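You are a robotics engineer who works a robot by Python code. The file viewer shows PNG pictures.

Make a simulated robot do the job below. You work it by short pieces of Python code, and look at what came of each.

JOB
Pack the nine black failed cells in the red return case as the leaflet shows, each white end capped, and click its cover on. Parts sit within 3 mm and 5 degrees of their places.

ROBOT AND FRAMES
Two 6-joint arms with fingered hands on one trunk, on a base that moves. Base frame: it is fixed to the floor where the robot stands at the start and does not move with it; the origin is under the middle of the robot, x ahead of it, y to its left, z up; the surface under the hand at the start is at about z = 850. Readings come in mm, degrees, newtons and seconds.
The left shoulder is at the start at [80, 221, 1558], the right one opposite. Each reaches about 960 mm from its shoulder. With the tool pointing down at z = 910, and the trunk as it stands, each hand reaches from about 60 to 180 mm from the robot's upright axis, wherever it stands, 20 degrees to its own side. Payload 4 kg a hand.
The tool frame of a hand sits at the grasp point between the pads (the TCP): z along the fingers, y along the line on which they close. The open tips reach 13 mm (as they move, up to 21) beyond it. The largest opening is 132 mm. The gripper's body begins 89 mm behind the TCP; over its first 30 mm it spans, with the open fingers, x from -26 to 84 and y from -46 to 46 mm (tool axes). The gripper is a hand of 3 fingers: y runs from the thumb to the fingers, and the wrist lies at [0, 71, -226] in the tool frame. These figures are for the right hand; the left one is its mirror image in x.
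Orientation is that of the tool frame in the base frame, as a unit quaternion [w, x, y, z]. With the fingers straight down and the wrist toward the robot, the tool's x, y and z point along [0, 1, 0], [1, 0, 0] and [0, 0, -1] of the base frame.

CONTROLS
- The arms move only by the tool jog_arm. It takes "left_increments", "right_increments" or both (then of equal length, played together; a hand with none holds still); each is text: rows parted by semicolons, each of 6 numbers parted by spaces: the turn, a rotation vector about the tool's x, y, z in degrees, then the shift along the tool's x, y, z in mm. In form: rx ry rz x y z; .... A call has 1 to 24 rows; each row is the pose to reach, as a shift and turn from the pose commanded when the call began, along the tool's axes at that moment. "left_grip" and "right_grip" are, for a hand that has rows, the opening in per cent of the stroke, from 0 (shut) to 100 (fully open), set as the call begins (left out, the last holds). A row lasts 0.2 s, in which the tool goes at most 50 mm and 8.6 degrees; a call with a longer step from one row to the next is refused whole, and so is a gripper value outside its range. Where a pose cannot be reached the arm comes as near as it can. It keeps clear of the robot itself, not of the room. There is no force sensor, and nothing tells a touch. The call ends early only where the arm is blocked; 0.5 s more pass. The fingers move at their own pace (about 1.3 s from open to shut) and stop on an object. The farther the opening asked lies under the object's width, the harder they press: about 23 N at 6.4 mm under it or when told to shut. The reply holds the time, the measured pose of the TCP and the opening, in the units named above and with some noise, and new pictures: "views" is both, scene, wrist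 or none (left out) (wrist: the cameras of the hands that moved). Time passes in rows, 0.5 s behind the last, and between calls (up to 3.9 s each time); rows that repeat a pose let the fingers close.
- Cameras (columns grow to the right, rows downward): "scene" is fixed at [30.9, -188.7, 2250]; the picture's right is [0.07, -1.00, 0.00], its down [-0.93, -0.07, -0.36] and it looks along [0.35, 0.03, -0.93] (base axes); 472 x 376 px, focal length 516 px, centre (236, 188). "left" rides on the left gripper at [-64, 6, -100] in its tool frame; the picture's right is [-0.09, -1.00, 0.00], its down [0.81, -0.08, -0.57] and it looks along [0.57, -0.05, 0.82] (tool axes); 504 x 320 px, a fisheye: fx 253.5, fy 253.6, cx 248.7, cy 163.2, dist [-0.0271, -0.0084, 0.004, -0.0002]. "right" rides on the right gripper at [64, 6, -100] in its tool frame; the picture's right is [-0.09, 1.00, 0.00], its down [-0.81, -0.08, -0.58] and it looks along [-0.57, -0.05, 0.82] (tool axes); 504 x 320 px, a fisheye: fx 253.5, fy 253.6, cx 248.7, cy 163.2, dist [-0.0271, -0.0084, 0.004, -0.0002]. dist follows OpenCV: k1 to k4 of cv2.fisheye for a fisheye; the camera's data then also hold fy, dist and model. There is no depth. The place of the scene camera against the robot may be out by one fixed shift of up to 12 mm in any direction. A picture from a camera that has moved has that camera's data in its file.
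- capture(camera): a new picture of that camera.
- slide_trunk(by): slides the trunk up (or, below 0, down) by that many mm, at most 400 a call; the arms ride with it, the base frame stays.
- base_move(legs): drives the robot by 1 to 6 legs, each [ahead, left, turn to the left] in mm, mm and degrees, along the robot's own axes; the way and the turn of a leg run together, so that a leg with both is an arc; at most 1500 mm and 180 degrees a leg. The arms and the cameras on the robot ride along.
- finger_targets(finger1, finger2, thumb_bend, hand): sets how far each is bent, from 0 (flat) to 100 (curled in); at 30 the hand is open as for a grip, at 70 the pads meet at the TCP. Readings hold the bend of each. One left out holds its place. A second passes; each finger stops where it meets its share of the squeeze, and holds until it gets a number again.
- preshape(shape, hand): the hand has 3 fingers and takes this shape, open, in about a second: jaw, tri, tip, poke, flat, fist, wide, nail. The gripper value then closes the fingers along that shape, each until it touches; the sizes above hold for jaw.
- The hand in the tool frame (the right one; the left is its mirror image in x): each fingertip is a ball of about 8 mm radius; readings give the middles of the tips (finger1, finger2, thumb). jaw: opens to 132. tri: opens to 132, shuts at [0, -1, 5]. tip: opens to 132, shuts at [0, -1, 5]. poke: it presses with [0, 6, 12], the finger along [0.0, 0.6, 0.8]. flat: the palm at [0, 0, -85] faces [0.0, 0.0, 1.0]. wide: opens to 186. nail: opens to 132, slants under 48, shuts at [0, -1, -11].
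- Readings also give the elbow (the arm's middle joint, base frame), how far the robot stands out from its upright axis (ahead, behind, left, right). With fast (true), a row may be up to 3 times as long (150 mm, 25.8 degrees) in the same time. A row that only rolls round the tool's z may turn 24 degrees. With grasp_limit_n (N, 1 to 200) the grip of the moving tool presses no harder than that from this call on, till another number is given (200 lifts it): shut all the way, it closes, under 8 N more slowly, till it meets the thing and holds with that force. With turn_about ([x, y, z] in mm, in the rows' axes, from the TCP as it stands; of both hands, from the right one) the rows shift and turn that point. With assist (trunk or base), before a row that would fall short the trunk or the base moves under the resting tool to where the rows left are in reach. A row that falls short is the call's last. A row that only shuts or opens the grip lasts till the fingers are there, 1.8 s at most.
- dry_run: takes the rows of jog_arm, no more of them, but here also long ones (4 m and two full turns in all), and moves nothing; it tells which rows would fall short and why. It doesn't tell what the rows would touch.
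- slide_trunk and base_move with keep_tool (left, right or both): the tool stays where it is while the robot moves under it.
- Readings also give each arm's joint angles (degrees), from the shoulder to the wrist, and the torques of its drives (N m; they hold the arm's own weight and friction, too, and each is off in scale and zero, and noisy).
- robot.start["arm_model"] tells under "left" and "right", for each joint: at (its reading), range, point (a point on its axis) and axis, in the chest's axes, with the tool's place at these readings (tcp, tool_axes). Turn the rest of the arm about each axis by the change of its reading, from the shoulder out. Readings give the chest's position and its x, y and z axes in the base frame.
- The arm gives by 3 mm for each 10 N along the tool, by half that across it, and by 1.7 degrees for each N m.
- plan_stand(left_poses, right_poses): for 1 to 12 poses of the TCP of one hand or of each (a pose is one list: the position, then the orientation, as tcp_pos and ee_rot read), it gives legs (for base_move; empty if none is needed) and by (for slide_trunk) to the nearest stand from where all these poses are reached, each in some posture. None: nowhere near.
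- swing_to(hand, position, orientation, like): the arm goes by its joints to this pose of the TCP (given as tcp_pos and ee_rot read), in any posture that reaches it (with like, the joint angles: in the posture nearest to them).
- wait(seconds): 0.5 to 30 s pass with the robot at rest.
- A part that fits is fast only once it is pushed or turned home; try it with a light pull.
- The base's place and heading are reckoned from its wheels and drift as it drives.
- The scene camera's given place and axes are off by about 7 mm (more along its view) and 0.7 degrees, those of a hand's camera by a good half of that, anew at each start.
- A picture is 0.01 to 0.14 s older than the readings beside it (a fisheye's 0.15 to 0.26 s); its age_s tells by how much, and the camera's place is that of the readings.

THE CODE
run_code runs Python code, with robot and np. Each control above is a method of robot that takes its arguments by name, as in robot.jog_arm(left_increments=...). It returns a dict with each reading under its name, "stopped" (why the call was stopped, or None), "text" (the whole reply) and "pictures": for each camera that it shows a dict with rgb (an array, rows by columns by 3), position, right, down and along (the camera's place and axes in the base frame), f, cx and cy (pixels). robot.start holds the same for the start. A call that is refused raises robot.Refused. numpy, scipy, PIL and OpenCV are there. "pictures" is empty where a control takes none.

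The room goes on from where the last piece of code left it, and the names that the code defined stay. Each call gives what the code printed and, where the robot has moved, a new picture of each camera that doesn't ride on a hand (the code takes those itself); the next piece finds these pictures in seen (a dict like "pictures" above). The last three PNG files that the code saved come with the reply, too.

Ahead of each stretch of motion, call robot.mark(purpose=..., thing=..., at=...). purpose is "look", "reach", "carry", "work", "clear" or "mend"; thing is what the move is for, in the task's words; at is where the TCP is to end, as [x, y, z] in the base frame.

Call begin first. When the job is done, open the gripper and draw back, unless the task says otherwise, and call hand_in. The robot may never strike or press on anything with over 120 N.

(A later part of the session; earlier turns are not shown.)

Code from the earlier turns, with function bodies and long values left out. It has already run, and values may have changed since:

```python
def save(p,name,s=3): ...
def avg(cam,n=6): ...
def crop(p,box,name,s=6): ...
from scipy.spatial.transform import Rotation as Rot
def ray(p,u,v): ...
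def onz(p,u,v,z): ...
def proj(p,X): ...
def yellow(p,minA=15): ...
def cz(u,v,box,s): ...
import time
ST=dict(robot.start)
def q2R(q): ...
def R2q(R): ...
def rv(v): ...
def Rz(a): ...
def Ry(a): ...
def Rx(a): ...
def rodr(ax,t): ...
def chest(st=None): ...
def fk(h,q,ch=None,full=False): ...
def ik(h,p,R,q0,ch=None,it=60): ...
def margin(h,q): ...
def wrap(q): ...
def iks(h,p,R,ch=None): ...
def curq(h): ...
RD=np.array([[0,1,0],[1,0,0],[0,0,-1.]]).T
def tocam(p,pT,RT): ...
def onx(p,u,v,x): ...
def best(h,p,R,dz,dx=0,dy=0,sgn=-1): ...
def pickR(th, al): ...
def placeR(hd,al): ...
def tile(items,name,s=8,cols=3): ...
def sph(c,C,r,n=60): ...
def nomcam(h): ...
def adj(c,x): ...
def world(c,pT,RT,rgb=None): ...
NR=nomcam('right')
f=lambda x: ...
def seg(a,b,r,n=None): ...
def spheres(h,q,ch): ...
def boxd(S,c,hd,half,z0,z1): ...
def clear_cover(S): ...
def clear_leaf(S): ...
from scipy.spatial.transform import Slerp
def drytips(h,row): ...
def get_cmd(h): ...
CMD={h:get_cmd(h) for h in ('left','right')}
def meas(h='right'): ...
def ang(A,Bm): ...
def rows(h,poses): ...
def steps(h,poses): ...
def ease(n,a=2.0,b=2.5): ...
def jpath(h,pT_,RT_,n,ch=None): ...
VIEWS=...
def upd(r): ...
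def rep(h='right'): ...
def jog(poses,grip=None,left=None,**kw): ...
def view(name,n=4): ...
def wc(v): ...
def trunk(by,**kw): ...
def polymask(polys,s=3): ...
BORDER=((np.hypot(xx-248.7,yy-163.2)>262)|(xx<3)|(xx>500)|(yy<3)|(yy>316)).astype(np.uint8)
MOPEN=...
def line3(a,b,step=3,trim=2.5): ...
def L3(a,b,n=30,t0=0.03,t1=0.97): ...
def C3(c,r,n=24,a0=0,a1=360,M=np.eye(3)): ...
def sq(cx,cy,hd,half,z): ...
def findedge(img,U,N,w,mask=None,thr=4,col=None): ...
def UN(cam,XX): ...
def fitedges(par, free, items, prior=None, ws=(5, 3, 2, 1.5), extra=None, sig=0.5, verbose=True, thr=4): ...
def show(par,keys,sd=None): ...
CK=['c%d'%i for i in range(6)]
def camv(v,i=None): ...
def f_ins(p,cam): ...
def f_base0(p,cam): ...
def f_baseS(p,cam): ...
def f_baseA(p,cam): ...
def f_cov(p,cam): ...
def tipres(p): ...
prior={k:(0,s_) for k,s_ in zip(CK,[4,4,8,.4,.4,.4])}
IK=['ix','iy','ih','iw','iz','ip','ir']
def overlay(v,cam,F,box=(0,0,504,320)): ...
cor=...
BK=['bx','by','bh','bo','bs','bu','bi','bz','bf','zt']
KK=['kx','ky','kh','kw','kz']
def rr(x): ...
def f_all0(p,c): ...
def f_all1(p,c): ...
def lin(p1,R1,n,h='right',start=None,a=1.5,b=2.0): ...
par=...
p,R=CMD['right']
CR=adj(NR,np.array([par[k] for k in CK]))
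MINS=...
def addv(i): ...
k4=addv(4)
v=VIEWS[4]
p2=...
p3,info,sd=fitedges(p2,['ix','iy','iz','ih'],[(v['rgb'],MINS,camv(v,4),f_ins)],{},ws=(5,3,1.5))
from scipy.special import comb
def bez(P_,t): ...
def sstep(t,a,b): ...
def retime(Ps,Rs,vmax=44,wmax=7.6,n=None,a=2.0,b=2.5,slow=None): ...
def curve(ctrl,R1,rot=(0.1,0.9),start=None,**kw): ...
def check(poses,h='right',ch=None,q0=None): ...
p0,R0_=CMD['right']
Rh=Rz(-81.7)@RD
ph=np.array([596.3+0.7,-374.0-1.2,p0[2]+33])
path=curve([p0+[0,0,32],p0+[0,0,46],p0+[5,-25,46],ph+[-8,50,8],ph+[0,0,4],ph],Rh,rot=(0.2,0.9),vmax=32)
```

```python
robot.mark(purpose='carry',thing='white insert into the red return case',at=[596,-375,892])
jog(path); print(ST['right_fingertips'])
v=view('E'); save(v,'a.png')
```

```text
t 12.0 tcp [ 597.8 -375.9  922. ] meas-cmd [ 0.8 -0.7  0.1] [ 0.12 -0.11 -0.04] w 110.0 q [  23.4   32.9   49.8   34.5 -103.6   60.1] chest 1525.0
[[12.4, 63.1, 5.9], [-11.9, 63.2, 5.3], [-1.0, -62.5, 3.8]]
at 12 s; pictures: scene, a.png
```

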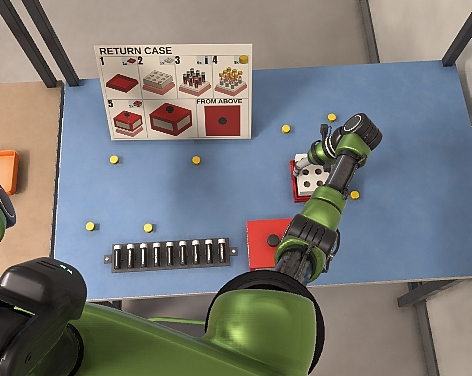

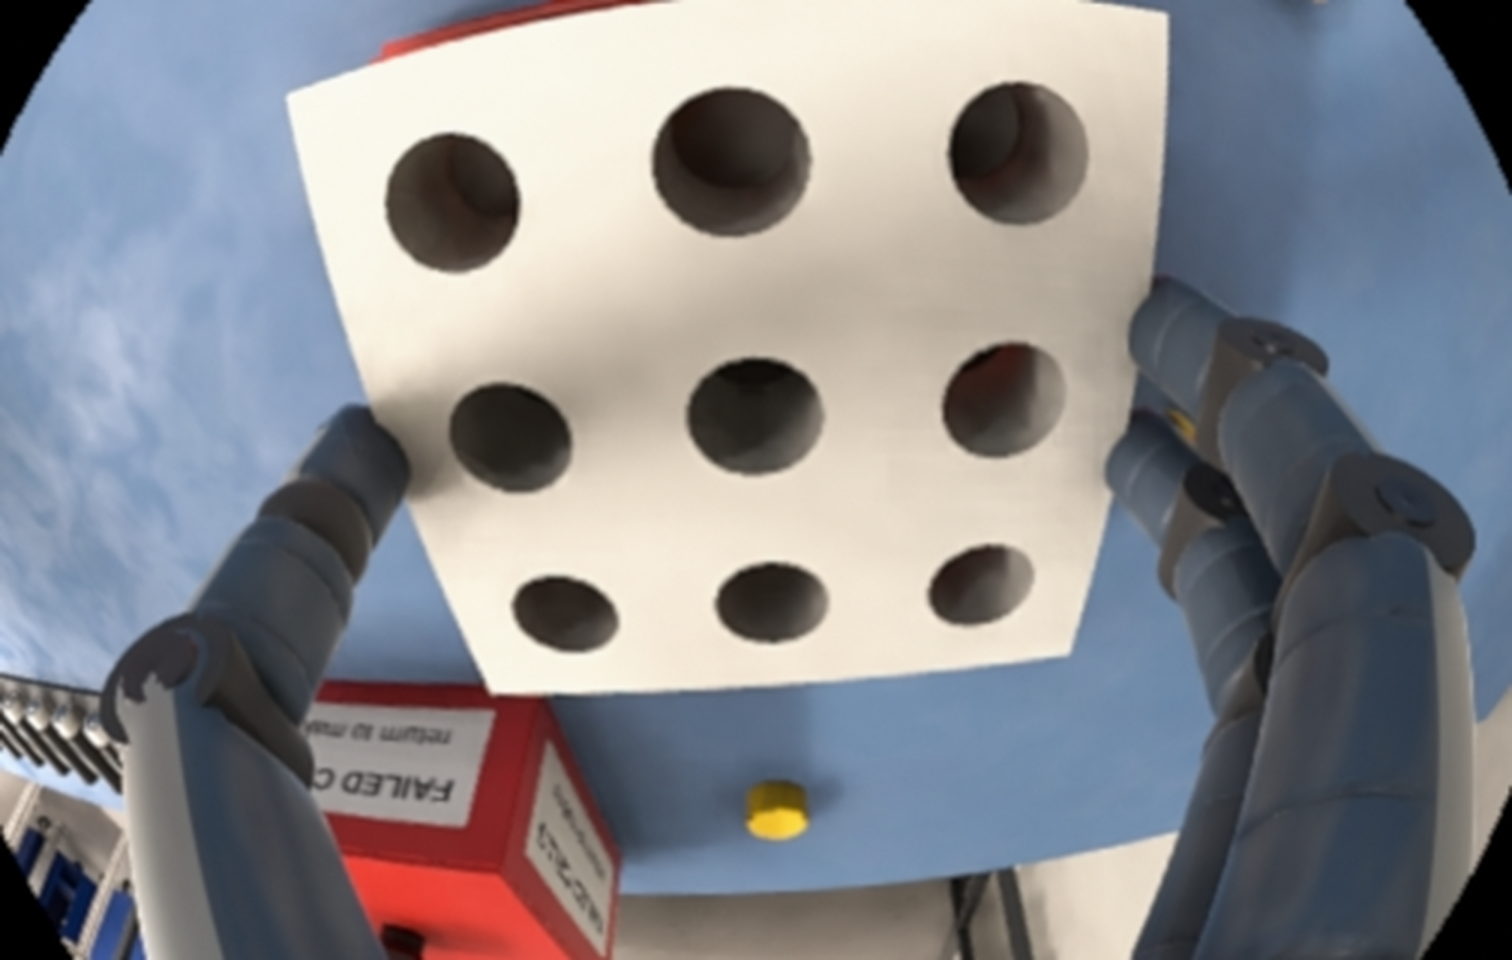

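```python
k5=addv(5); v=VIEWS[5]
for i in range(6):
    for k in range(3): prior['v%d_%d'%(i,k)]=(0,0.7)
    if i: 
        d=(VIEWS[i]['cmd'][0]-VIEWS[i]['pT'])*0.6
        for k in range(3): prior['v%d_%d'%(i,k)]=(d[k]+[-.3,.3,0][k],0.6)
par.update({k:p2[k] for k in k4})
MINS2=MINS|polymask([[(280,95),(370,62),(660,0),(1175,0),(1180,200),(1080,665),(485,703)]])
def f_cov5(p,cam):
    lo=sq(p['kx'],p['ky'],p['kh'],p['kw'],p['zt']); hi=sq(p['kx'],p['ky'],p['kh'],p['kw'],p['zt']+p['kz'])
    return [L3(lo[1],lo[2]),L3(lo[2],lo[3],t0=.1),L3(hi[1],hi[2]),L3(lo[3],hi[3],10),L3(hi[2],hi[3],15)]
def f_strip(p,cam):
    lo,st,to,ti,fl=f_base0(p,cam)
    return [L3(st[1],st[2],40,.01,.6),L3(to[1],to[2],40,.01,.6),L3(to[1],to[0],6,.003,.04)]
c5=camv(v,5)(par)
tile([overlay(v,c5,f_cov5(par,0),(95,215,225,320)),overlay(v,c5,f_strip(par,0),(110,0,240,40))],'a.png',10,1)
crop(v,(115,0,175,30),'b.png',24)
```

```text
at 12 s; pictures: b.png
```

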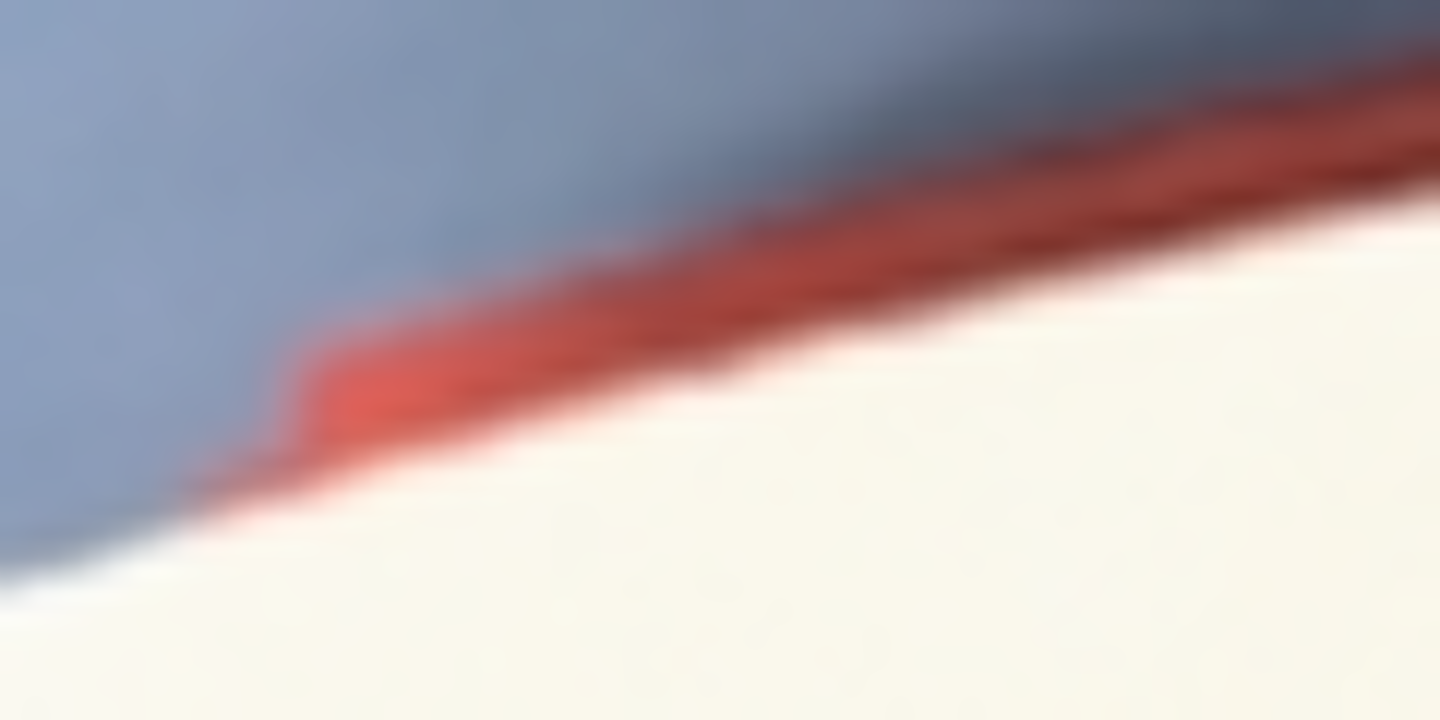

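View /workdir/runs/start0/a.png

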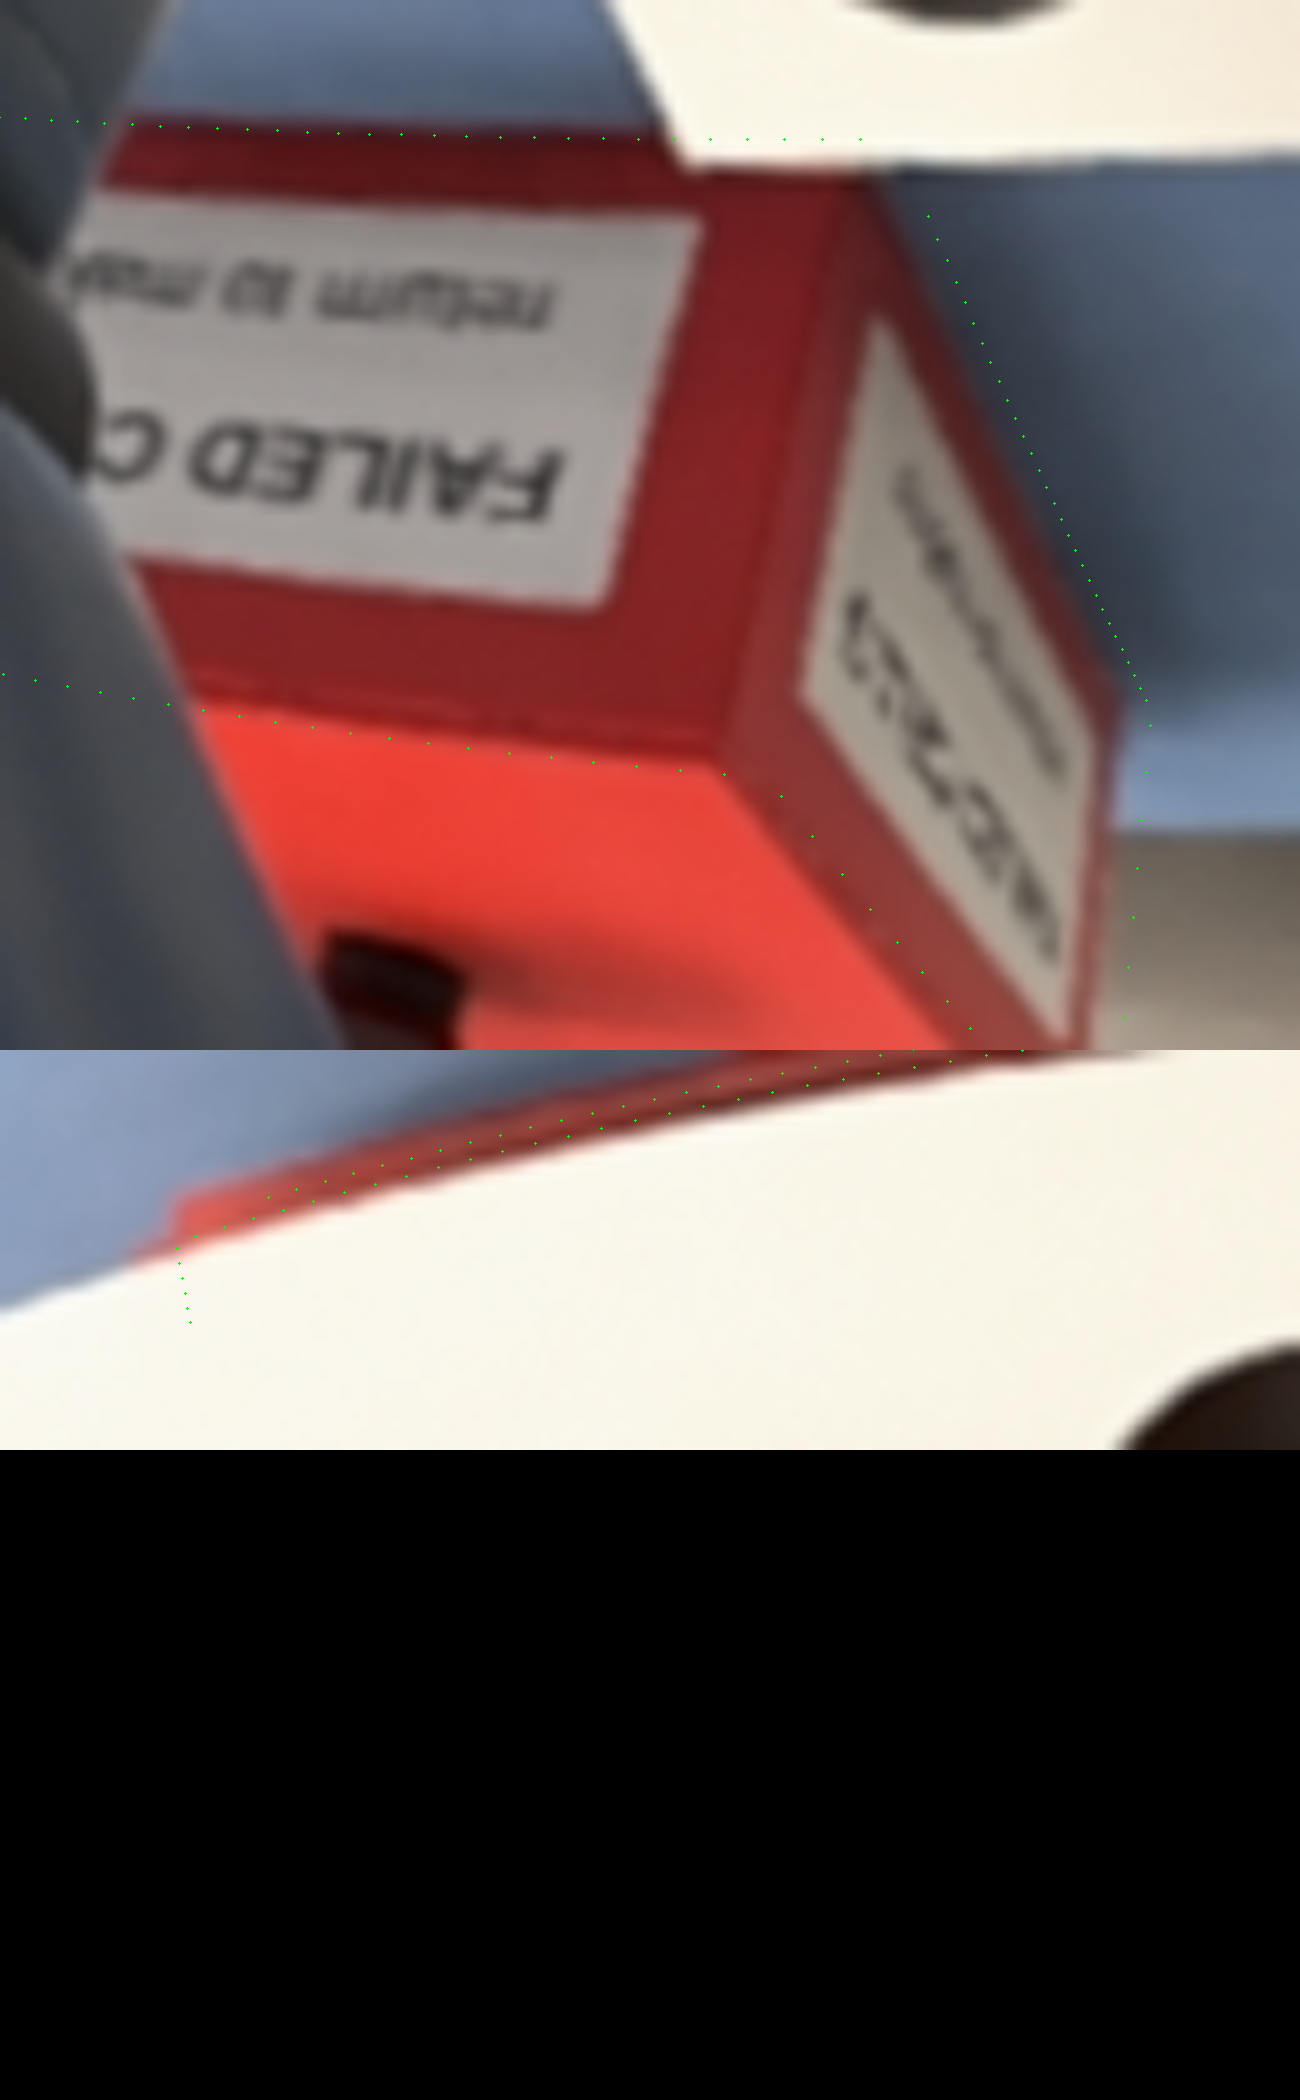

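```python
cor+= [(5,1,1,(126.9,14.0)),(5,2,1,(122.3,20.5))]
def cornres(p):
    G=f_base0(p,0); cams={i:camv(VIEWS[i],i)(p) for i in (0,1,2,5)}
    return np.concatenate([(proj(cams[i],G[a][b])[0]-uv)/0.5 for i,a,b,uv in cor])
def f_strip(p,cam):
    lo,st,to,ti,fl=f_base0(p,cam)
    return [L3(st[1],st[2],30,.03,.4)]
M5=MINS.copy(); M5[150:236,150:370]=1
par['bs']=13.3
par,info,sd=fitedges(par,k5,[(v['rgb'],M5,camv(v,5),f_cov5)],{k:(0,3 if i<3 else .05) for i,k in enumerate(k5)},ws=(4,2),extra=lambda p:cornres(p)[-4:]); show(par,k5)
VK=['v%d_%d'%(i,k) for i in range(6) for k in range(6)]
M5b=np.zeros_like(M5); M5b[:2]=1
def f_insD(p,c): return f_ins(dict(p,ix=p['ix2'],iy=p['iy2'],ih=p['ih2']),c)
par.update(ix2=562.7,iy2=-201.5,ih2=-58.9)
ITEMS=[(VIEWS[i]['rgb'],MOPEN,camv(VIEWS[i],i),f_all1 if i else f_all0) for i in range(4)]+[(VIEWS[4]['rgb'],MINS,camv(VIEWS[4],4),lambda p,c:f_insD(p,c)+f_baseA(p,c)+f_cov(p,c)),(v['rgb'],M5,camv(v,5),f_cov5),(v['rgb'],M5b,camv(v,5),f_strip)]
par,info,sd=fitedges(par,CK+IK+VK+BK+KK+['ix2','iy2','ih2'],ITEMS,prior,ws=(2,1.5,1.2),extra=lambda p:np.r_[tipres(p),cornres(p)])
show(par,CK+IK,sd); show(par,BK+KK,sd); show(par,VK); print(tipres(par),cornres(par)[-4:]*.5)
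# insert in hand, in view 5
def f_ins6(p,cam):
    M=rv([p['irx'],p['iry'],0])@Rz(p['ih']); o=np.array([p['ix'],p['iy'],p['iz']])
    F=f_ins(dict(p,ix=0,iy=0,iz=0,ih=0),cam)
    return [(a@M.T+o,b@M.T+o) for a,b in F]
c5=camv(v,5)(par)
p5=dict(par,irx=0,iry=0,ix=596,iy=-373,iz=918,ih=-81.7)
p5,info,sd=fitedges(p5,['ix','iy','iz','ih','irx','iry'],[(v['rgb'],MINS,lambda p:c5,f_ins6)],{},ws=(9,5,2,1.2)); show(p5,['ix','iy','iz','ih','irx','iry'],sd)
```

```text
edges [(64, 0.09)]
v5_0 -0.36, v5_1 -4.04, v5_2 0.39, v5_3 0.02, v5_4 -0.01, v5_5 0.03
edges [(456, 0.12), (464, 0.09), (430, 0.09), (348, 0.1), (340, 0.1), (64, 0.07), (18, 0.13)]
c0 -2.32(0.43), c1 1.97(0.30), c2 13.36(0.53), c3 -0.63(0.04), c4 0.49(0.10), c5 -0.19(0.13), ix 563.78(0.43), iy -201.08(0.43), ih -58.82(0.16), iw 56.83(0.22), iz 887.37(0.70), ip 35.81(0.14), ir 9.43(0.04)
bx 596.91(0.50), by -371.28(0.70), bh 8.50(0.17), bo 63.33(0.22), bs 13.49(0.27), bu 60.67(0.22), bi 57.19(0.21), bz 25.54(0.14), bf 3.69(0.20), zt 854.07(0.73), kx 382.74(0.83), ky -260.17(0.64), kh 8.38(0.17), kw 63.72(0.22), kz 72.19(0.25)
v0_0 0.19, v0_1 0.18, v0_2 -0.22, v0_3 -0.01, v0_4 -0.03, v0_5 0.03, v1_0 -0.06, v1_1 0.15, v1_2 -0.54, v1_3 -0.07, v1_4 -0.01, v1_5 0.02, v2_0 0.92, v2_1 0.02, v2_2 0.97, v2_3 0.01, v2_4 -0.05, v2_5 -0.02, v3_0 0.55, v3_1 -0.25, v3_2 0.73, v3_3 0.02, v3_4 0.01, v3_5 0.04, v4_0 -1.74, v4_1 0.02, v4_2 -0.40, v4_3 0.01, v4_4 0.05, v4_5 -0.05, v5_0 -1.05, v5_1 0.59, v5_2 0.12, v5_3 0.04, v5_4 0.01, v5_5 -0.01
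[ 0.05 -0.38 -0.51  0.14 -0.15  0.3 ] [-0.3   0.61 -0.15 -1.29]
edges [(232, 0.09)]
ix 598.07(0.03), iy -375.13(0.03), iz 921.32(0.04), ih -81.73(0.04), irx 0.33(0.07), iry -0.07(0.06)
at 12 s; pictures: none, as the robot has not moved
```

```python
CR=adj(NR,np.array([par[k] for k in CK]))
p,R=CMD['right']
R1=Ry(0.07)@Rx(-0.25)@Rz(0.2)@R
jog(lin(p+[-1.16,3.85,-6.0],R1,2))
v=view('F'); k6=addv(6)
def align_ins(v,i,k):
    global par
    d=(v['cmd'][0]-v['pT'])*0.6+[-.3,.3,0]
    pr={kk:((d[j],0.7) if j<3 else (0,.08)) for j,kk in enumerate(k)}
    pp,info,sd=fitedges(par,k,[(v['rgb'],M5,camv(v,i),f_cov5),(v['rgb'],M5b,camv(v,i),f_strip)],pr,ws=(3,2,1.2)); show(pp,k,sd)
    par=pp; c=camv(v,i)(pp)
    q=dict(pp,irx=0,iry=0,ix=v['pT'][0],iy=v['pT'][1],iz=v['pT'][2]-0.8,ih=-81.5)
    q,info,sd=fitedges(q,['ix','iy','iz','ih','irx','iry'],[(v['rgb'],MINS,lambda p:c,f_ins6)],{},ws=(9,5,2,1.2)); show(q,['ix','iy','iz','ih','irx','iry'],sd)
    print('offset',q['ix']-par['bx'],q['iy']-par['by'],q['ih']+90-par['bh'],'bottom above rim',q['iz']-33.3-par['zt']-par['bz'])
    return c,q
c6,q6=align_ins(v,6,k6)
lo,st,to,ti,fl=f_base0(par,0)
tile([overlay(v,c6,[L3(st[1],st[2],60,0,1),L3(to[1],to[2],60,0,1),L3(st[1],st[0],6,0,.04),L3(to[1],to[0],6,0,.04)],(105,0,185,35))],'a.png',16,1)
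```

```text
t 12.8 tcp [ 595.6 -371.1  916. ] meas-cmd [-0.24  0.25  0.1 ] [-0.21 -0.1  -0.12] w 110.0 q [  22.8   32.3   49.8   34.1 -102.6   60.3] chest 1525.0
edges [(64, 0.1), (15, 0.08)]
v6_0 0.61(0.13), v6_1 -0.03(0.29), v6_2 2.78(0.24), v6_3 0.09(0.08), v6_4 0.07(0.07), v6_5 -0.01(0.07)
edges [(232, 0.08)]
ix 597.54(0.03), iy -370.95(0.03), iz 917.99(0.04), ih -81.62(0.04), irx -0.19(0.07), iry 0.06(0.06)
offset 0.6294217334387895 0.3283947619995615 -0.1200325487247742 bottom above rim 5.088675075562779
at 13 s; pictures: scene, a.png
```

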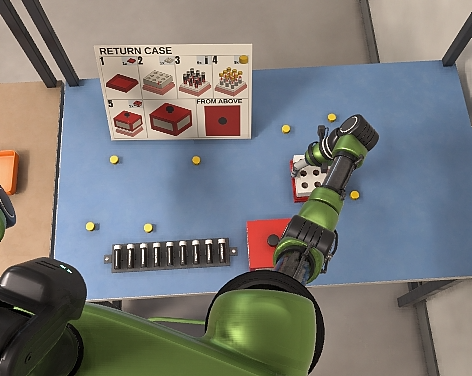

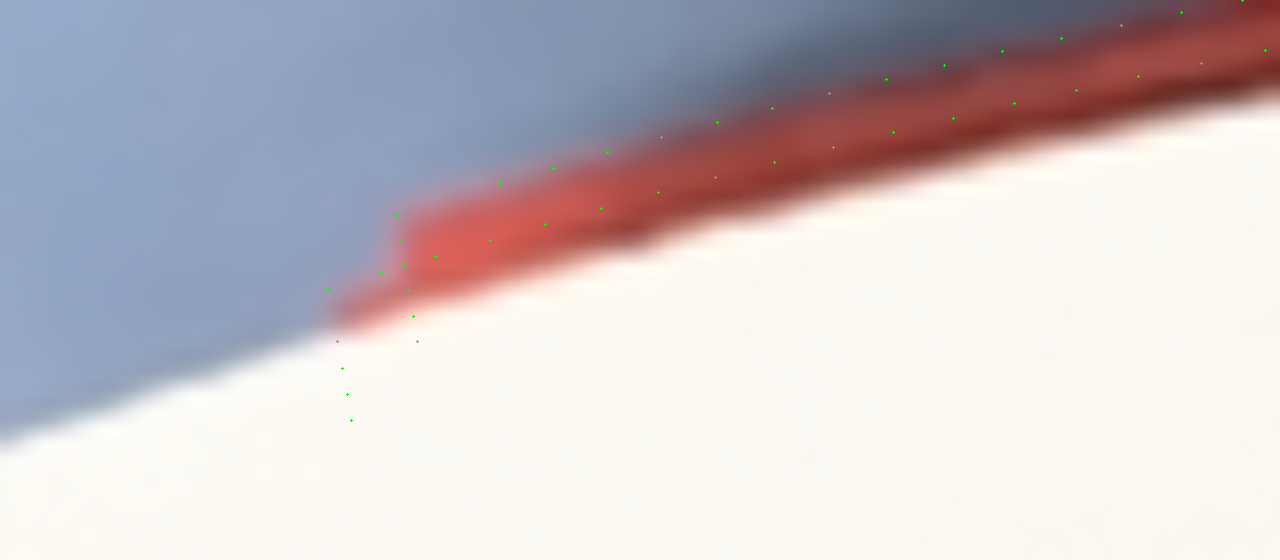

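```python
print(VIEWS[6]['raw']['age_s'],VIEWS[6]['raw']['position'])
r=robot.capture(camera='right'); print({k:v for k,v in r.items() if k!='pictures'},r['pictures']['right']['age_s'],r['pictures']['right']['position'])
v=view('F2'); k7=addv(7)
c7,q7=align_ins(v,7,k7)
print(np.abs(VIEWS[6]['rgb']-v['rgb']).mean(),np.abs(VIEWS[6]['rgb']-v['rgb']).max())
```

```text
0.243 [ 660.4 -367.3 1015.2]
{'stopped': None, 'text': 'taken', 'taken': ''} 0.243 [ 660.4 -367.3 1015.2]
edges [(64, 0.11), (15, 0.11)]
v7_0 0.62(0.13), v7_1 -0.03(0.29), v7_2 2.78(0.24), v7_3 0.09(0.08), v7_4 0.07(0.07), v7_5 -0.01(0.07)
edges [(232, 0.09)]
ix 597.54(0.03), iy -370.96(0.03), iz 917.98(0.04), ih -81.61(0.04), irx -0.20(0.07), iry 0.06(0.06)
offset 0.6277967844525847 0.3194253357439152 -0.11782714889130297 bottom above rim 5.0740093129075525
9.529252955522487 20.0
at 13 s; pictures: none, as the robot has not moved
```

```python
r=robot.wait(seconds=0.5); upd(r); rep()
v=view('F3'); k8=addv(8)
c8,q8=align_ins(v,8,k8)
```

```text
t 13.3 tcp [ 595.5 -371.1  915.8] meas-cmd [-0.34  0.25 -0.1 ] [-0.2  -0.22 -0.12] w 110.0 q [  22.8   32.3   49.8   34.1 -102.6   60.3] chest 1525.0
edges [(62, 0.07), (13, 0.09)]
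v8_0 -0.02(0.13), v8_1 1.18(0.29), v8_2 0.36(0.23), v8_3 0.05(0.07), v8_4 0.02(0.07), v8_5 -0.09(0.07)
edges [(232, 0.09)]
ix 596.80(0.03), iy -369.75(0.03), iz 915.37(0.04), ih -81.69(0.04), irx -0.23(0.07), iry -0.11(0.06)
offset -0.10424909669370663 1.5302323453824442 -0.19594049319513296 bottom above rim 2.468154334252919
at 13 s; pictures: scene
```

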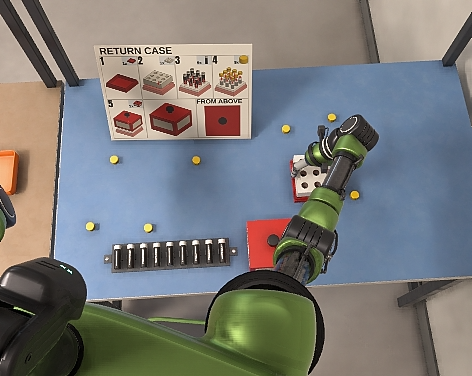

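```python
def view(name,n=3,settle=True):
    if settle: upd(robot.wait(seconds=0.5))
    p=avg('right',n); pm,Rm=meas()
    v=dict(name=name,rgb=p['rgb'],pT=pm,RT=Rm,cmd=CMD['right'],raw=p,tips=np.array(ST['right_fingertips']),w=ST['right_grip_width'])
    VIEWS.append(v); return v
for i in (1,2,3,5,6):
    for k in range(6): prior['v%d_%d'%(i,k)]=(0,2.5 if k<3 else 0.3)
for i in (0,4,8):
    for k in range(6): prior['v%d_%d'%(i,k)]=(0,0.7 if k<3 else 0.1)
def f_strip(p,cam):
    lo,st,to,ti,fl=f_base0(p,cam)
    return [L3(st[1],st[2],30,.03,.4),L3(st[1],st[0],3,.007,.013)]
use=[0,1,2,3,4,5,6,8]
VK=['v%d_%d'%(i,k) for i in use for k in range(6)]
ITEMS=[(VIEWS[i]['rgb'],MOPEN,camv(VIEWS[i],i),f_all1 if i else f_all0) for i in range(4)]+[(VIEWS[4]['rgb'],MINS,camv(VIEWS[4],4),lambda p,c:f_insD(p,c)+f_baseA(p,c)+f_cov(p,c))]
for i in (5,6,8): ITEMS+=[(VIEWS[i]['rgb'],M5,camv(VIEWS[i],i),f_cov5),(VIEWS[i]['rgb'],M5b,camv(VIEWS[i],i),f_strip)]
cor=[c for c in cor if c[0]!=5]
t0=time.time()
par,info,sd=fitedges(par,CK+IK+VK+BK+KK+['ix2','iy2','ih2'],ITEMS,prior,ws=(1.5,1.2),extra=lambda p:np.r_[tipres(p),cornres(p)])
print(time.time()-t0)
show(par,CK+IK,sd); show(par,BK+KK,sd); 
for i in use: show(par,['v%d_%d'%(i,k) for k in range(6)])
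c=camv(VIEWS[8],8)(par); v=VIEWS[8]
q=dict(par,irx=0,iry=0,ix=v['pT'][0],iy=v['pT'][1],iz=v['pT'][2]-0.8,ih=-81.5)
q,info,sd=fitedges(q,['ix','iy','iz','ih','irx','iry'],[(v['rgb'],MINS,lambda p:c,f_ins6)],{},ws=(9,5,2,1.2)); show(q,['ix','iy','iz','ih','irx','iry'],sd)
print('offset',q['ix']-par['bx'],q['iy']-par['by'],q['ih']+90-par['bh'],'bottom above rim',q['iz']-par['iz']-par['bz'])
lo,st,to,ti,fl=f_base0(par,0)
tile([overlay(v,c,[L3(st[1],st[2],60,0,1),L3(to[1],to[2],60,0,1),L3(st[1],st[0],6,0,.04),L3(to[1],to[0],6,0,.04)],(105,0,185,35))],'a.png',16,1)
```

```text
edges [(456, 0.12), (466, 0.09), (428, 0.09), (348, 0.1), (341, 0.09), (64, 0.05), (21, 0.09), (63, 0.09), (18, 0.09), (62, 0.07), (16, 0.07)]
47.71725583076477
c0 -1.87(0.48), c1 1.95(0.32), c2 13.47(0.54), c3 -0.63(0.07), c4 0.30(0.12), c5 -0.08(0.15), ix 564.23(0.55), iy -201.30(0.53), ih -58.97(0.18), iw 56.97(0.28), iz 887.00(0.84), ip 35.91(0.18), ir 9.45(0.05)
bx 596.96(0.55), by -372.30(0.77), bh 8.34(0.19), bo 63.54(0.28), bs 13.52(0.28), bu 60.95(0.27), bi 57.39(0.26), bz 25.61(0.16), bf 3.74(0.21), zt 853.39(0.88), kx 382.26(1.06), ky -260.20(0.76), kh 8.27(0.19), kw 63.97(0.28), kz 72.47(0.32)
v0_0 0.60, v0_1 0.02, v0_2 -0.13, v0_3 -0.03, v0_4 -0.09, v0_5 0.07
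v1_0 0.51, v1_1 0.18, v1_2 -0.43, v1_3 -0.19, v1_4 -0.05, v1_5 0.07
v2_0 1.49, v2_1 -0.01, v2_2 1.02, v2_3 -0.05, v2_4 -0.10, v2_5 0.02
v3_0 1.12, v3_1 -0.28, v3_2 0.69, v3_3 -0.05, v3_4 -0.04, v3_5 0.09
v4_0 -1.05, v4_1 -0.06, v4_2 -0.44, v4_3 -0.04, v4_4 0.03, v4_5 -0.04
v5_0 -1.00, v5_1 -0.68, v5_2 0.17, v5_3 0.15, v5_4 -0.12, v5_5 -0.03
v6_0 0.71, v6_1 -1.52, v6_2 2.70, v6_3 0.42, v6_4 -0.11, v6_5 -0.05
v8_0 0.23, v8_1 0.23, v8_2 0.25, v8_3 0.05, v8_4 -0.00, v8_5 -0.06
edges [(232, 0.09)]
ix 596.88(0.03), iy -370.85(0.03), iz 914.92(0.04), ih -81.86(0.04), irx -0.14(0.07), iry -0.13(0.06)
offset -0.08340874286420785 1.4459238871774005 -0.2041084387919927 bottom above rim 2.3052115327244103
at 13 s; pictures: a.png
```

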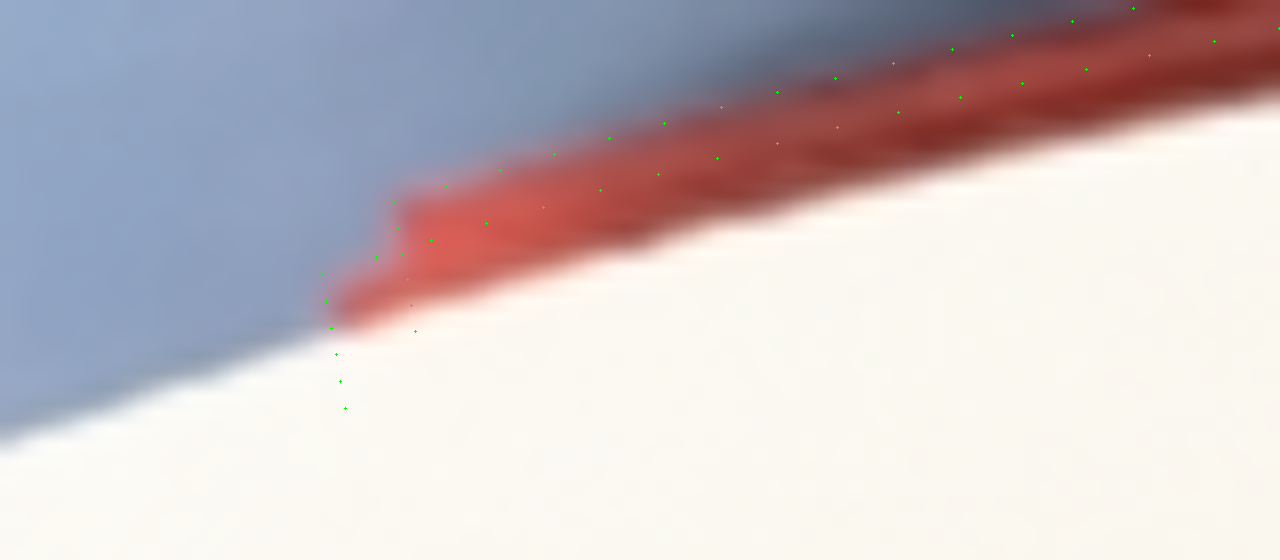

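```python
CR=adj(NR,np.array([par[k] for k in CK]))
p,R=CMD['right']
R1=Rz(0.2)@Rx(0.1)@Ry(0.1)@R
p1=p+[0.1,-1.4,0]
jog([(p1+[0,0,-0.5],R1),(p1+[0,0,-1.5],R1),(p1+[0,0,-4.5],R1),(p1+[0,0,-7.5],R1)])
v=view('G'); i=len(VIEWS)-1; rep(); print(ST['right_joint torques'])
c9,q9=align_ins(v,i,addv(i))
save(v,'a.png',2)
```

```text
t 14.9 tcp [ 595.9 -372.2  908.6] meas-cmd [-0.04  0.55  0.2 ] [ 0.03 -0.06  0.02] w 110.0 q [  22.9   33.4   46.6   33.9 -101.4   58.7] chest 1525.0
t 15.4 tcp [ 596.3 -372.3  908.5] meas-cmd [0.36 0.45 0.1 ] [0.02 0.05 0.02] w 110.0 q [  22.9   33.5   46.4   33.9 -101.4   58.7] chest 1525.0
[-0.68, 22.32, -2.39, 5.94, 0.66, -0.39, -0.16]
edges [(66, 0.05), (16, 0.1)]
v9_0 -0.11(0.12), v9_1 0.01(0.17), v9_2 -0.17(0.23), v9_3 0.01(0.08), v9_4 -0.05(0.07), v9_5 0.04(0.05)
edges [(232, 0.08)]
ix 597.31(0.03), iy -372.24(0.03), iz 907.18(0.04), ih -81.44(0.04), irx 0.12(0.07), iry 0.23(0.06)
offset 0.3448378061182211 0.05551412008259149 0.22111400012262372 bottom above rim -5.119853480352095
at 15 s; pictures: scene, a.png
```

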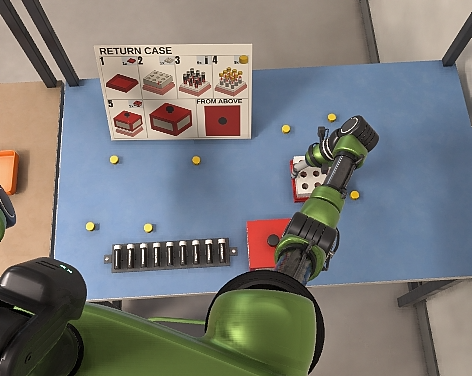

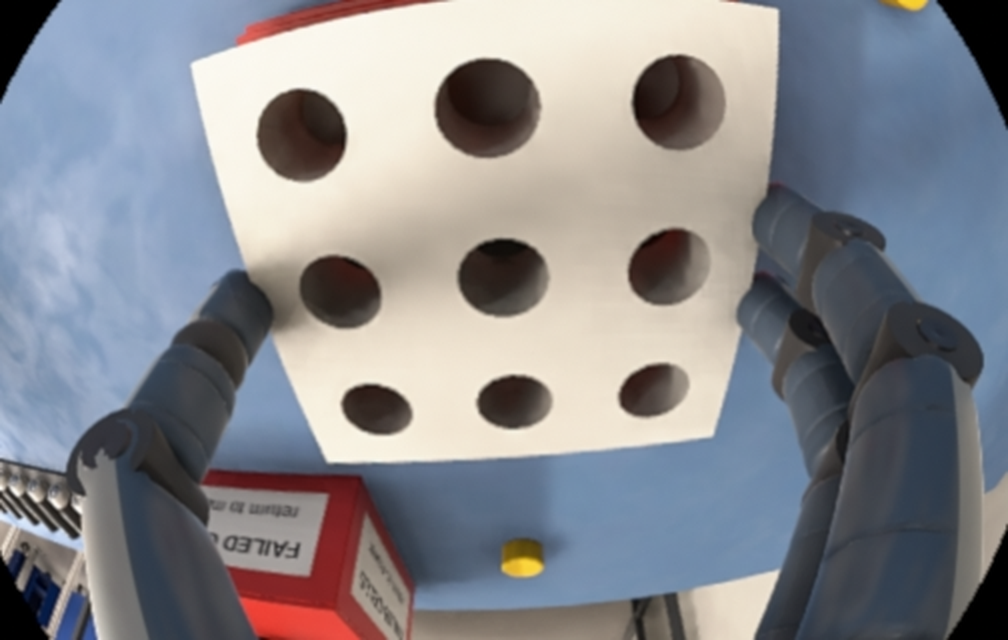

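```python
p,R=CMD['right']
jog(lin(p+[-0.2,0,-18.5],Rz(-0.1)@R,4,a=1,b=2.5))
v=view('H'); i=len(VIEWS)-1; rep(); print(ST['right_joint torques'],ST['right_fingertips'])
c9,q9=align_ins(v,i,addv(i))
save(v,'a.png',2)
```

```text
t 16.6 tcp [ 595.1 -372.   890.8] meas-cmd [-0.64  0.75  0.9 ] [-0.09 -0.07  0.12] w 110.2 q [ 22.9  35.   40.9  33.4 -97.9  56.4] chest 1524.7
t 17.1 tcp [ 595.2 -372.1  890.7] meas-cmd [-0.54  0.65  0.8 ] [-0.09 -0.07  0.  ] w 110.2 q [ 22.9  35.   40.8  33.4 -97.9  56.4] chest 1524.6
[-0.5, 20.82, -2.03, 4.64, 0.27, -0.26, -0.16] [[12.4, 63.1, 5.9], [-11.9, 63.2, 5.3], [-1.0, -62.5, 3.8]]
edges [(50, 0.07), (16, 0.09)]
v10_0 0.79(0.10), v10_1 -0.30(0.19), v10_2 1.03(0.26), v10_3 0.03(0.08), v10_4 -0.02(0.07), v10_5 0.11(0.05)
edges [(231, 0.1)]
ix 597.10(0.03), iy -372.32(0.03), iz 890.92(0.04), ih -81.49(0.04), irx 0.00(0.07), iry 0.03(0.06)
offset 0.1379628241327282 -0.025787858615046844 0.16582469848112957 bottom above rim -21.38490588333916
at 17 s; pictures: scene, a.png
```

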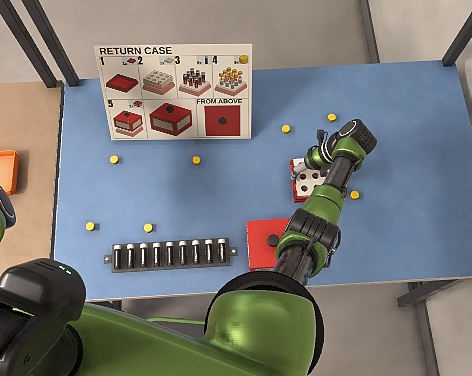

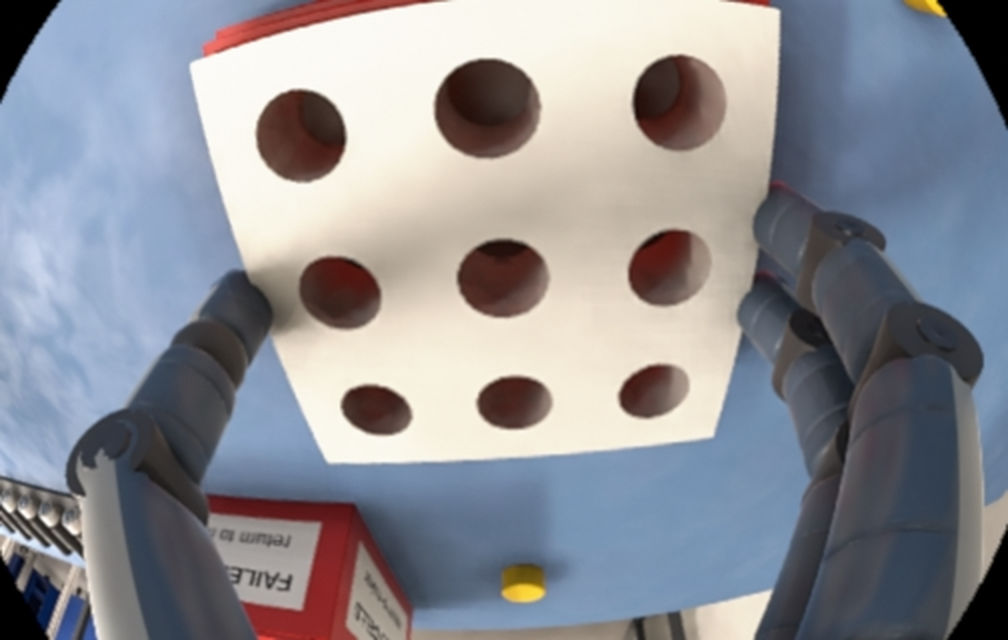

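```python
INS=dict(x=597.1,y=-372.3,h=8.5,z=890.9,p=35.95)
def clear_cover(S): return min(boxd(S,(382.3,-260.2),8.3,(64.5,64.5),850,926.5),boxd(S,(382.3,-260.2),8.3,(15,15),850,955))
# hole depth from view H: bottom circles
def f_bot(p,cam):
    F=[]
    for (a,b,a0,a1) in [(0,1,200,340),(-1,1,250,380),(1,1,160,290)]:
        F.append(C3(np.array([q9['ix'],q9['iy'],q9['iz']-p['dep']])+Rz(q9['ih'])@[a*35.9,b*35.9,0],9.45,20,a0,a1,Rz(q9['ih'])))
    return F
vD=VIEWS[4]; cD=camv(vD,4)(par)
def botpts(dep): return np.vstack([proj(cD,C3(np.array([par['ix2'],par['iy2'],par['iz']-dep])+Rz(par['ih2'])@[a*35.9,b*35.9,0],9.45,40)[0]) for a in (-1,0,1) for b in (0,1)])
g=dict(rgb=255*(np.clip(vD['rgb'],0,255)/255)**0.6*1.3)
tile([(g,(120,20,370,170),[botpts(26),botpts(30)])],'a.png',6,1)
for i,pts_ in [(1,[(17,483),(65,503),(118,524),(183,550),(343,603)]),(2,[(22,553),(77,582),(143,612)]),(3,[(35,630),(100,663)])]:
    c=camv(VIEWS[i],i)(par)
    for z in (866,870): print(i,z,np.array([onz(c,*cz(*uv,(0,0),3),z)[:2] for uv in pts_]).ravel())
def hole(a,b): return np.array([INS['x'],INS['y'],INS['z']])+Rz(INS['h'])@[a*INS['p'],b*INS['p'],0]
cpn,cRn=chest(); cp0=cpn+[0,0,34]; cR0=cRn
for al in (12,16):
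  for hd in (18,22,26):
    out=[]
    for dz in (-60,-80,-100,-120,-140):
        mm=[];cl=[];tb=[]
        for a,b in [(-1,-1),(-1,1),(1,-1),(1,1)]:
          for z in (19,60):
            q=best('right',hole(a,b)+[0,0,z]-8*placeR(hd,al)[:,2],placeR(hd,al),dz+34)
            if q is None: mm.append(-99); continue
            mm.append(margin('right',q).min()); S=spheres('right',q,(cp0+[0,0,dz],cR0))
            cl.append(clear_cover(S)); tb.append((S[:,2]-S[:,3]).min()-853)
        out.append('%4d/%3d/%3d'%(min(mm),min(cl) if cl else -99,min(tb) if tb else -99))
    print(al,hd,' | '.join(out))
print(best('right',hole(1,1)+[0,0,19],placeR(22,12),-70),best('right',hole(1,-1)+[0,0,19],placeR(22,12),-70),best('right',hole(-1,1)+[0,0,19],placeR(22,12),-70))
```

```text
1 866 [ 366.19   55.46  372.2    19.51  377.77  -14.58  382.53  -50.55  393.98 -123.02]
1 870 [ 371.9    50.1   377.77   14.99  383.21  -18.31  387.86  -53.44  399.04 -124.22]
2 866 [373.2   19.25 377.03 -15.59 382.14 -51.43]
2 870 [380.12  13.6  383.84 -20.23 388.8  -55.03]
3 866 [377.12 -15.07 382.96 -50.73]
3 870 [385.69 -21.02 391.31 -55.38]
12 18  -99/  5/ 40 |   10/  5/ 40 |   10/  5/ 40 |    9/  5/ 40 |    8/  5/ 40
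12 22  -99/ 10/ 40 |    7/ 10/ 40 |    6/ 10/ 40 |    5/ 10/ 40 |    4/ 10/ 40
12 26  -99/ 15/ 40 |  -99/ 15/ 40 |    2/ 15/ 40 |    1/ 15/ 40 |    1/ 15/ 40
16 18   12/  6/ 41 |   11/  6/ 41 |   10/  6/ 41 |    9/  6/ 41 |    8/  6/ 41
16 22  -99/ 11/ 41 |    7/ 11/ 41 |    6/ 11/ 41 |    5/ 11/ 41 |    4/ 11/ 41
16 26  -99/ 15/ 41 |  -99/ 15/ 41 |    2/ 15/ 41 |    1/ 15/ 41 |    0/ 15/ 41
[ 34.99  16.19  54.47  78.82 -94.06 -12.51] [ 40.94  29.29  33.5   75.55 -97.66 -21.44] [  42.06    7.08   66.86   76.91 -101.34  -10.72]
at 17 s; pictures: a.png
```

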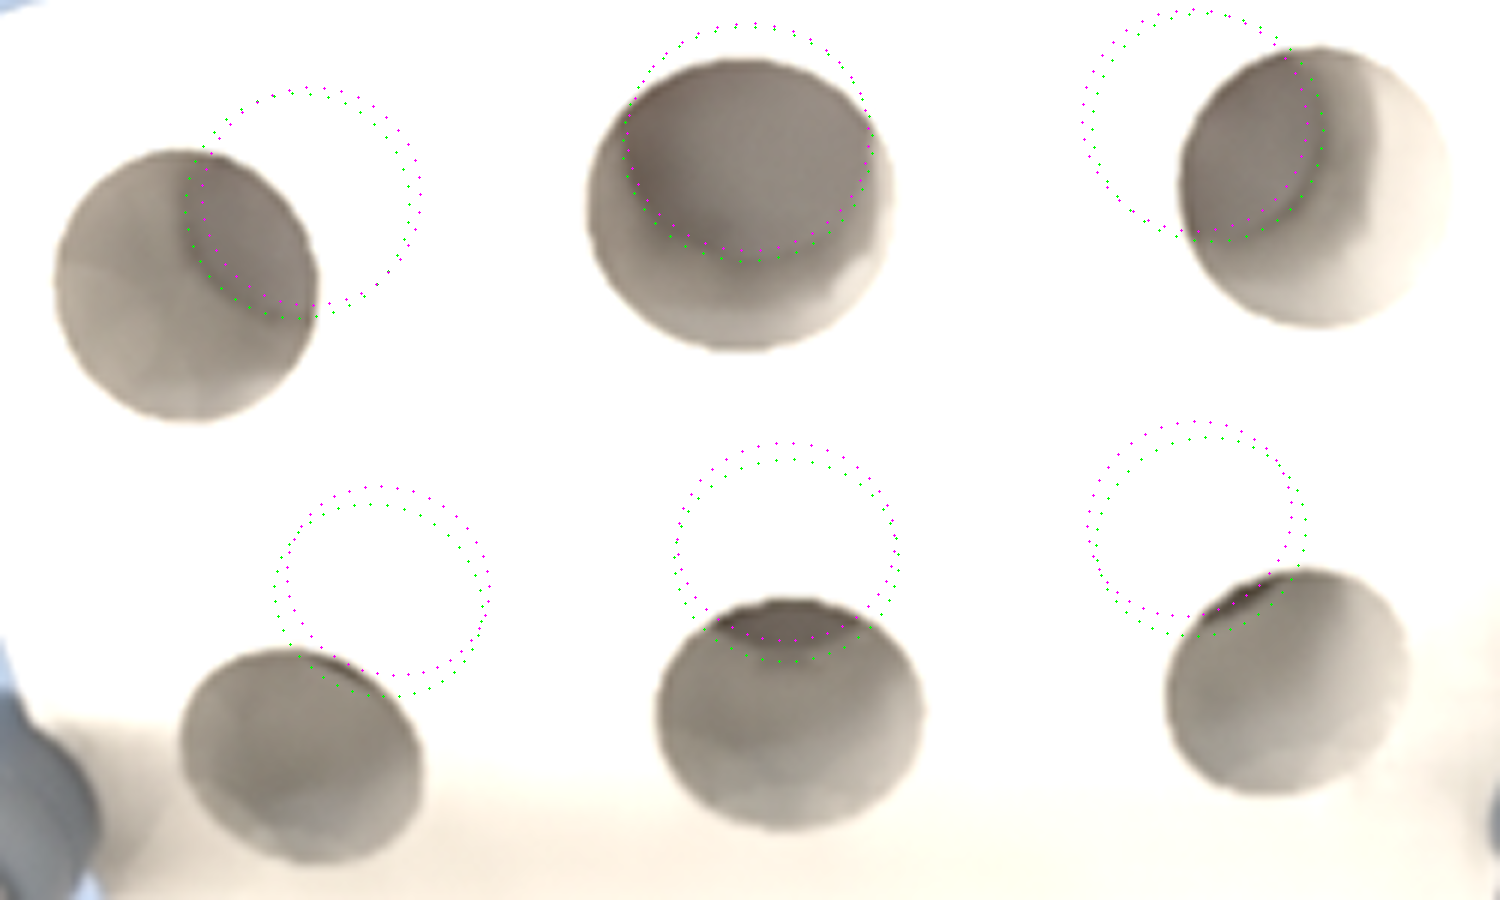

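```python
TH=8.6; AV=Rz(TH)@[1,0,0]; BV=Rz(TH)@[0,1,0]
END1=np.array([393.6,-122.4,866.])
p0,R0_=CMD['right']
Rp=pickR(TH,12)
pp=END1-17*AV-5*Rp[:,2]+[0,0,4+38+55]
pa=curve([p0+[0,0,25],p0+[0,0,40],p0+[-10,25,55]],R0_,vmax=26,b=0.6)
print(check(pa)[0])
pb=curve([pa[-1][0]+[-25,70,20],np.array([520,-140,965.]),pp+[40,10,0],pp],Rp,rot=(0.4,1),start=pa[-1],a=0.8)
print(check(pb)[0])
print(robot.dry_run(right_increments=rows('right',pa+pb))['text'][:200])
```

```text
[[ 595.73 -372.74  895.7    17.29    0.    122.72  202.63   50.64]
 [ 595.3  -371.65  913.06   13.62    0.02  125.44  207.49   68.  ]
 [ 591.52 -362.19  933.51    9.49    0.    123.26  208.92   88.44]
 [ 585.74 -347.75  944.9     7.21    0.01  119.18  205.67   99.83]]
[[ 577.73 -325.01  950.22    6.2     0.01  114.81  197.37  105.15]
 [ 563.92 -288.44  955.89    5.66    0.02  101.41  188.77  110.83]
 [ 547.79 -252.58  959.68    5.93    0.01   91.36  188.53  114.62]
 [ 528.48 -218.23  962.35    6.7     0.01   80.77  197.85  117.29]
 [ 505.26 -186.37  964.29    7.51    0.01   67.94  214.64  119.22]
 [ 477.53 -158.51  965.71    7.49    0.01   55.09  232.58  120.64]
 [ 445.3  -136.97  966.77    6.61    0.     50.06  252.17  121.38]
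 [ 409.   -124.52  967.56    5.11    0.     54.41  275.07  121.21]
 [ 385.6  -123.46  967.86    4.15    0.     56.73  291.84  121.06]
 [ 377.82 -124.79  967.89    3.93    0.     56.6   298.29  121.05]]
every row is in reach
right fingertips at the last pose, as now bent (base frame): [[397.0, -185.0, 959.0], [374.0, -189.0, 964.0], [368.0, -63.0, 963.0]]
at 17 s; pictures: scene
```

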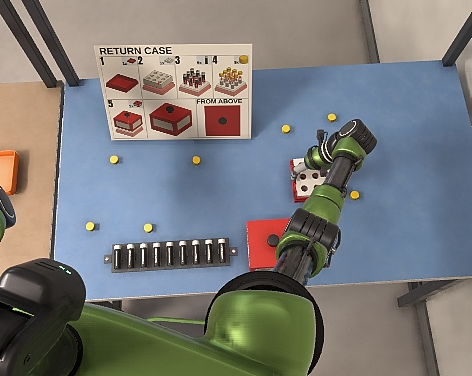

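```python
robot.mark(purpose='clear',thing='white insert',at=[596,-373,915])
jog([(p0+[0,0,1],R0_),(p0+[0,0,3],R0_),(p0+[0,0,14],R0_),(p0+[0,0,26],R0_)],grip=96)
robot.mark(purpose='reach',thing='black failed cell 1',at=[378,-125,875])
p1=CMD['right'][0]
pb=curve([p1+[0,10,40],p1+[-30,90,50],np.array([520,-140,965.]),pp+[40,10,0],pp],Rp,rot=(0.45,1),a=1.2)
print(check(pb)[0][:,3:6].min(0))
jog(pb,grip=19)
trunk(-55)
v=view('P1'); rep(); print(ST['right_fingertips'],ST['right_bend']); save(v,'a.png')
```

```text
t 18.3 tcp [ 596.7 -372.6  915. ] meas-cmd [ 0.96  0.15 -0.9 ] [0.02 0.05 0.12] w 125.8 q [  22.9   32.9   48.7   34.  -102.8   59.7] chest 1524.6
[ 3.95  0.   49.7 ]
t 21.7 tcp [ 378.  -125.8  966. ] meas-cmd [ 0.18 -1.01 -1.89] [-0.23 -0.05  0.19] w 23.9 q [  -5.4   -4.   107.1   42.4 -111.1  103.9] chest 1524.6
t 22.9 tcp [ 378.8 -125.9  913.3] meas-cmd [ 0.98 -1.11  0.41] [-0.23 -0.05  0.19] w 23.9 q [  -5.4   -3.9  107.4   42.5 -111.4  104.2] chest 1468.2
t 23.4 tcp [ 378.5 -125.9  912.2] meas-cmd [ 0.68 -1.11 -0.69] [-0.23 -0.05  0.19] w 23.9 q [  -5.4   -3.9  107.2   42.4 -111.3  104.1] chest 1468.4
[[11.7, 21.8, 5.0], [-12.1, 19.4, 4.7], [0.0, -21.4, 3.6]] [62.0, 62.0, 63.0]
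at 23 s; pictures: scene, a.png
```

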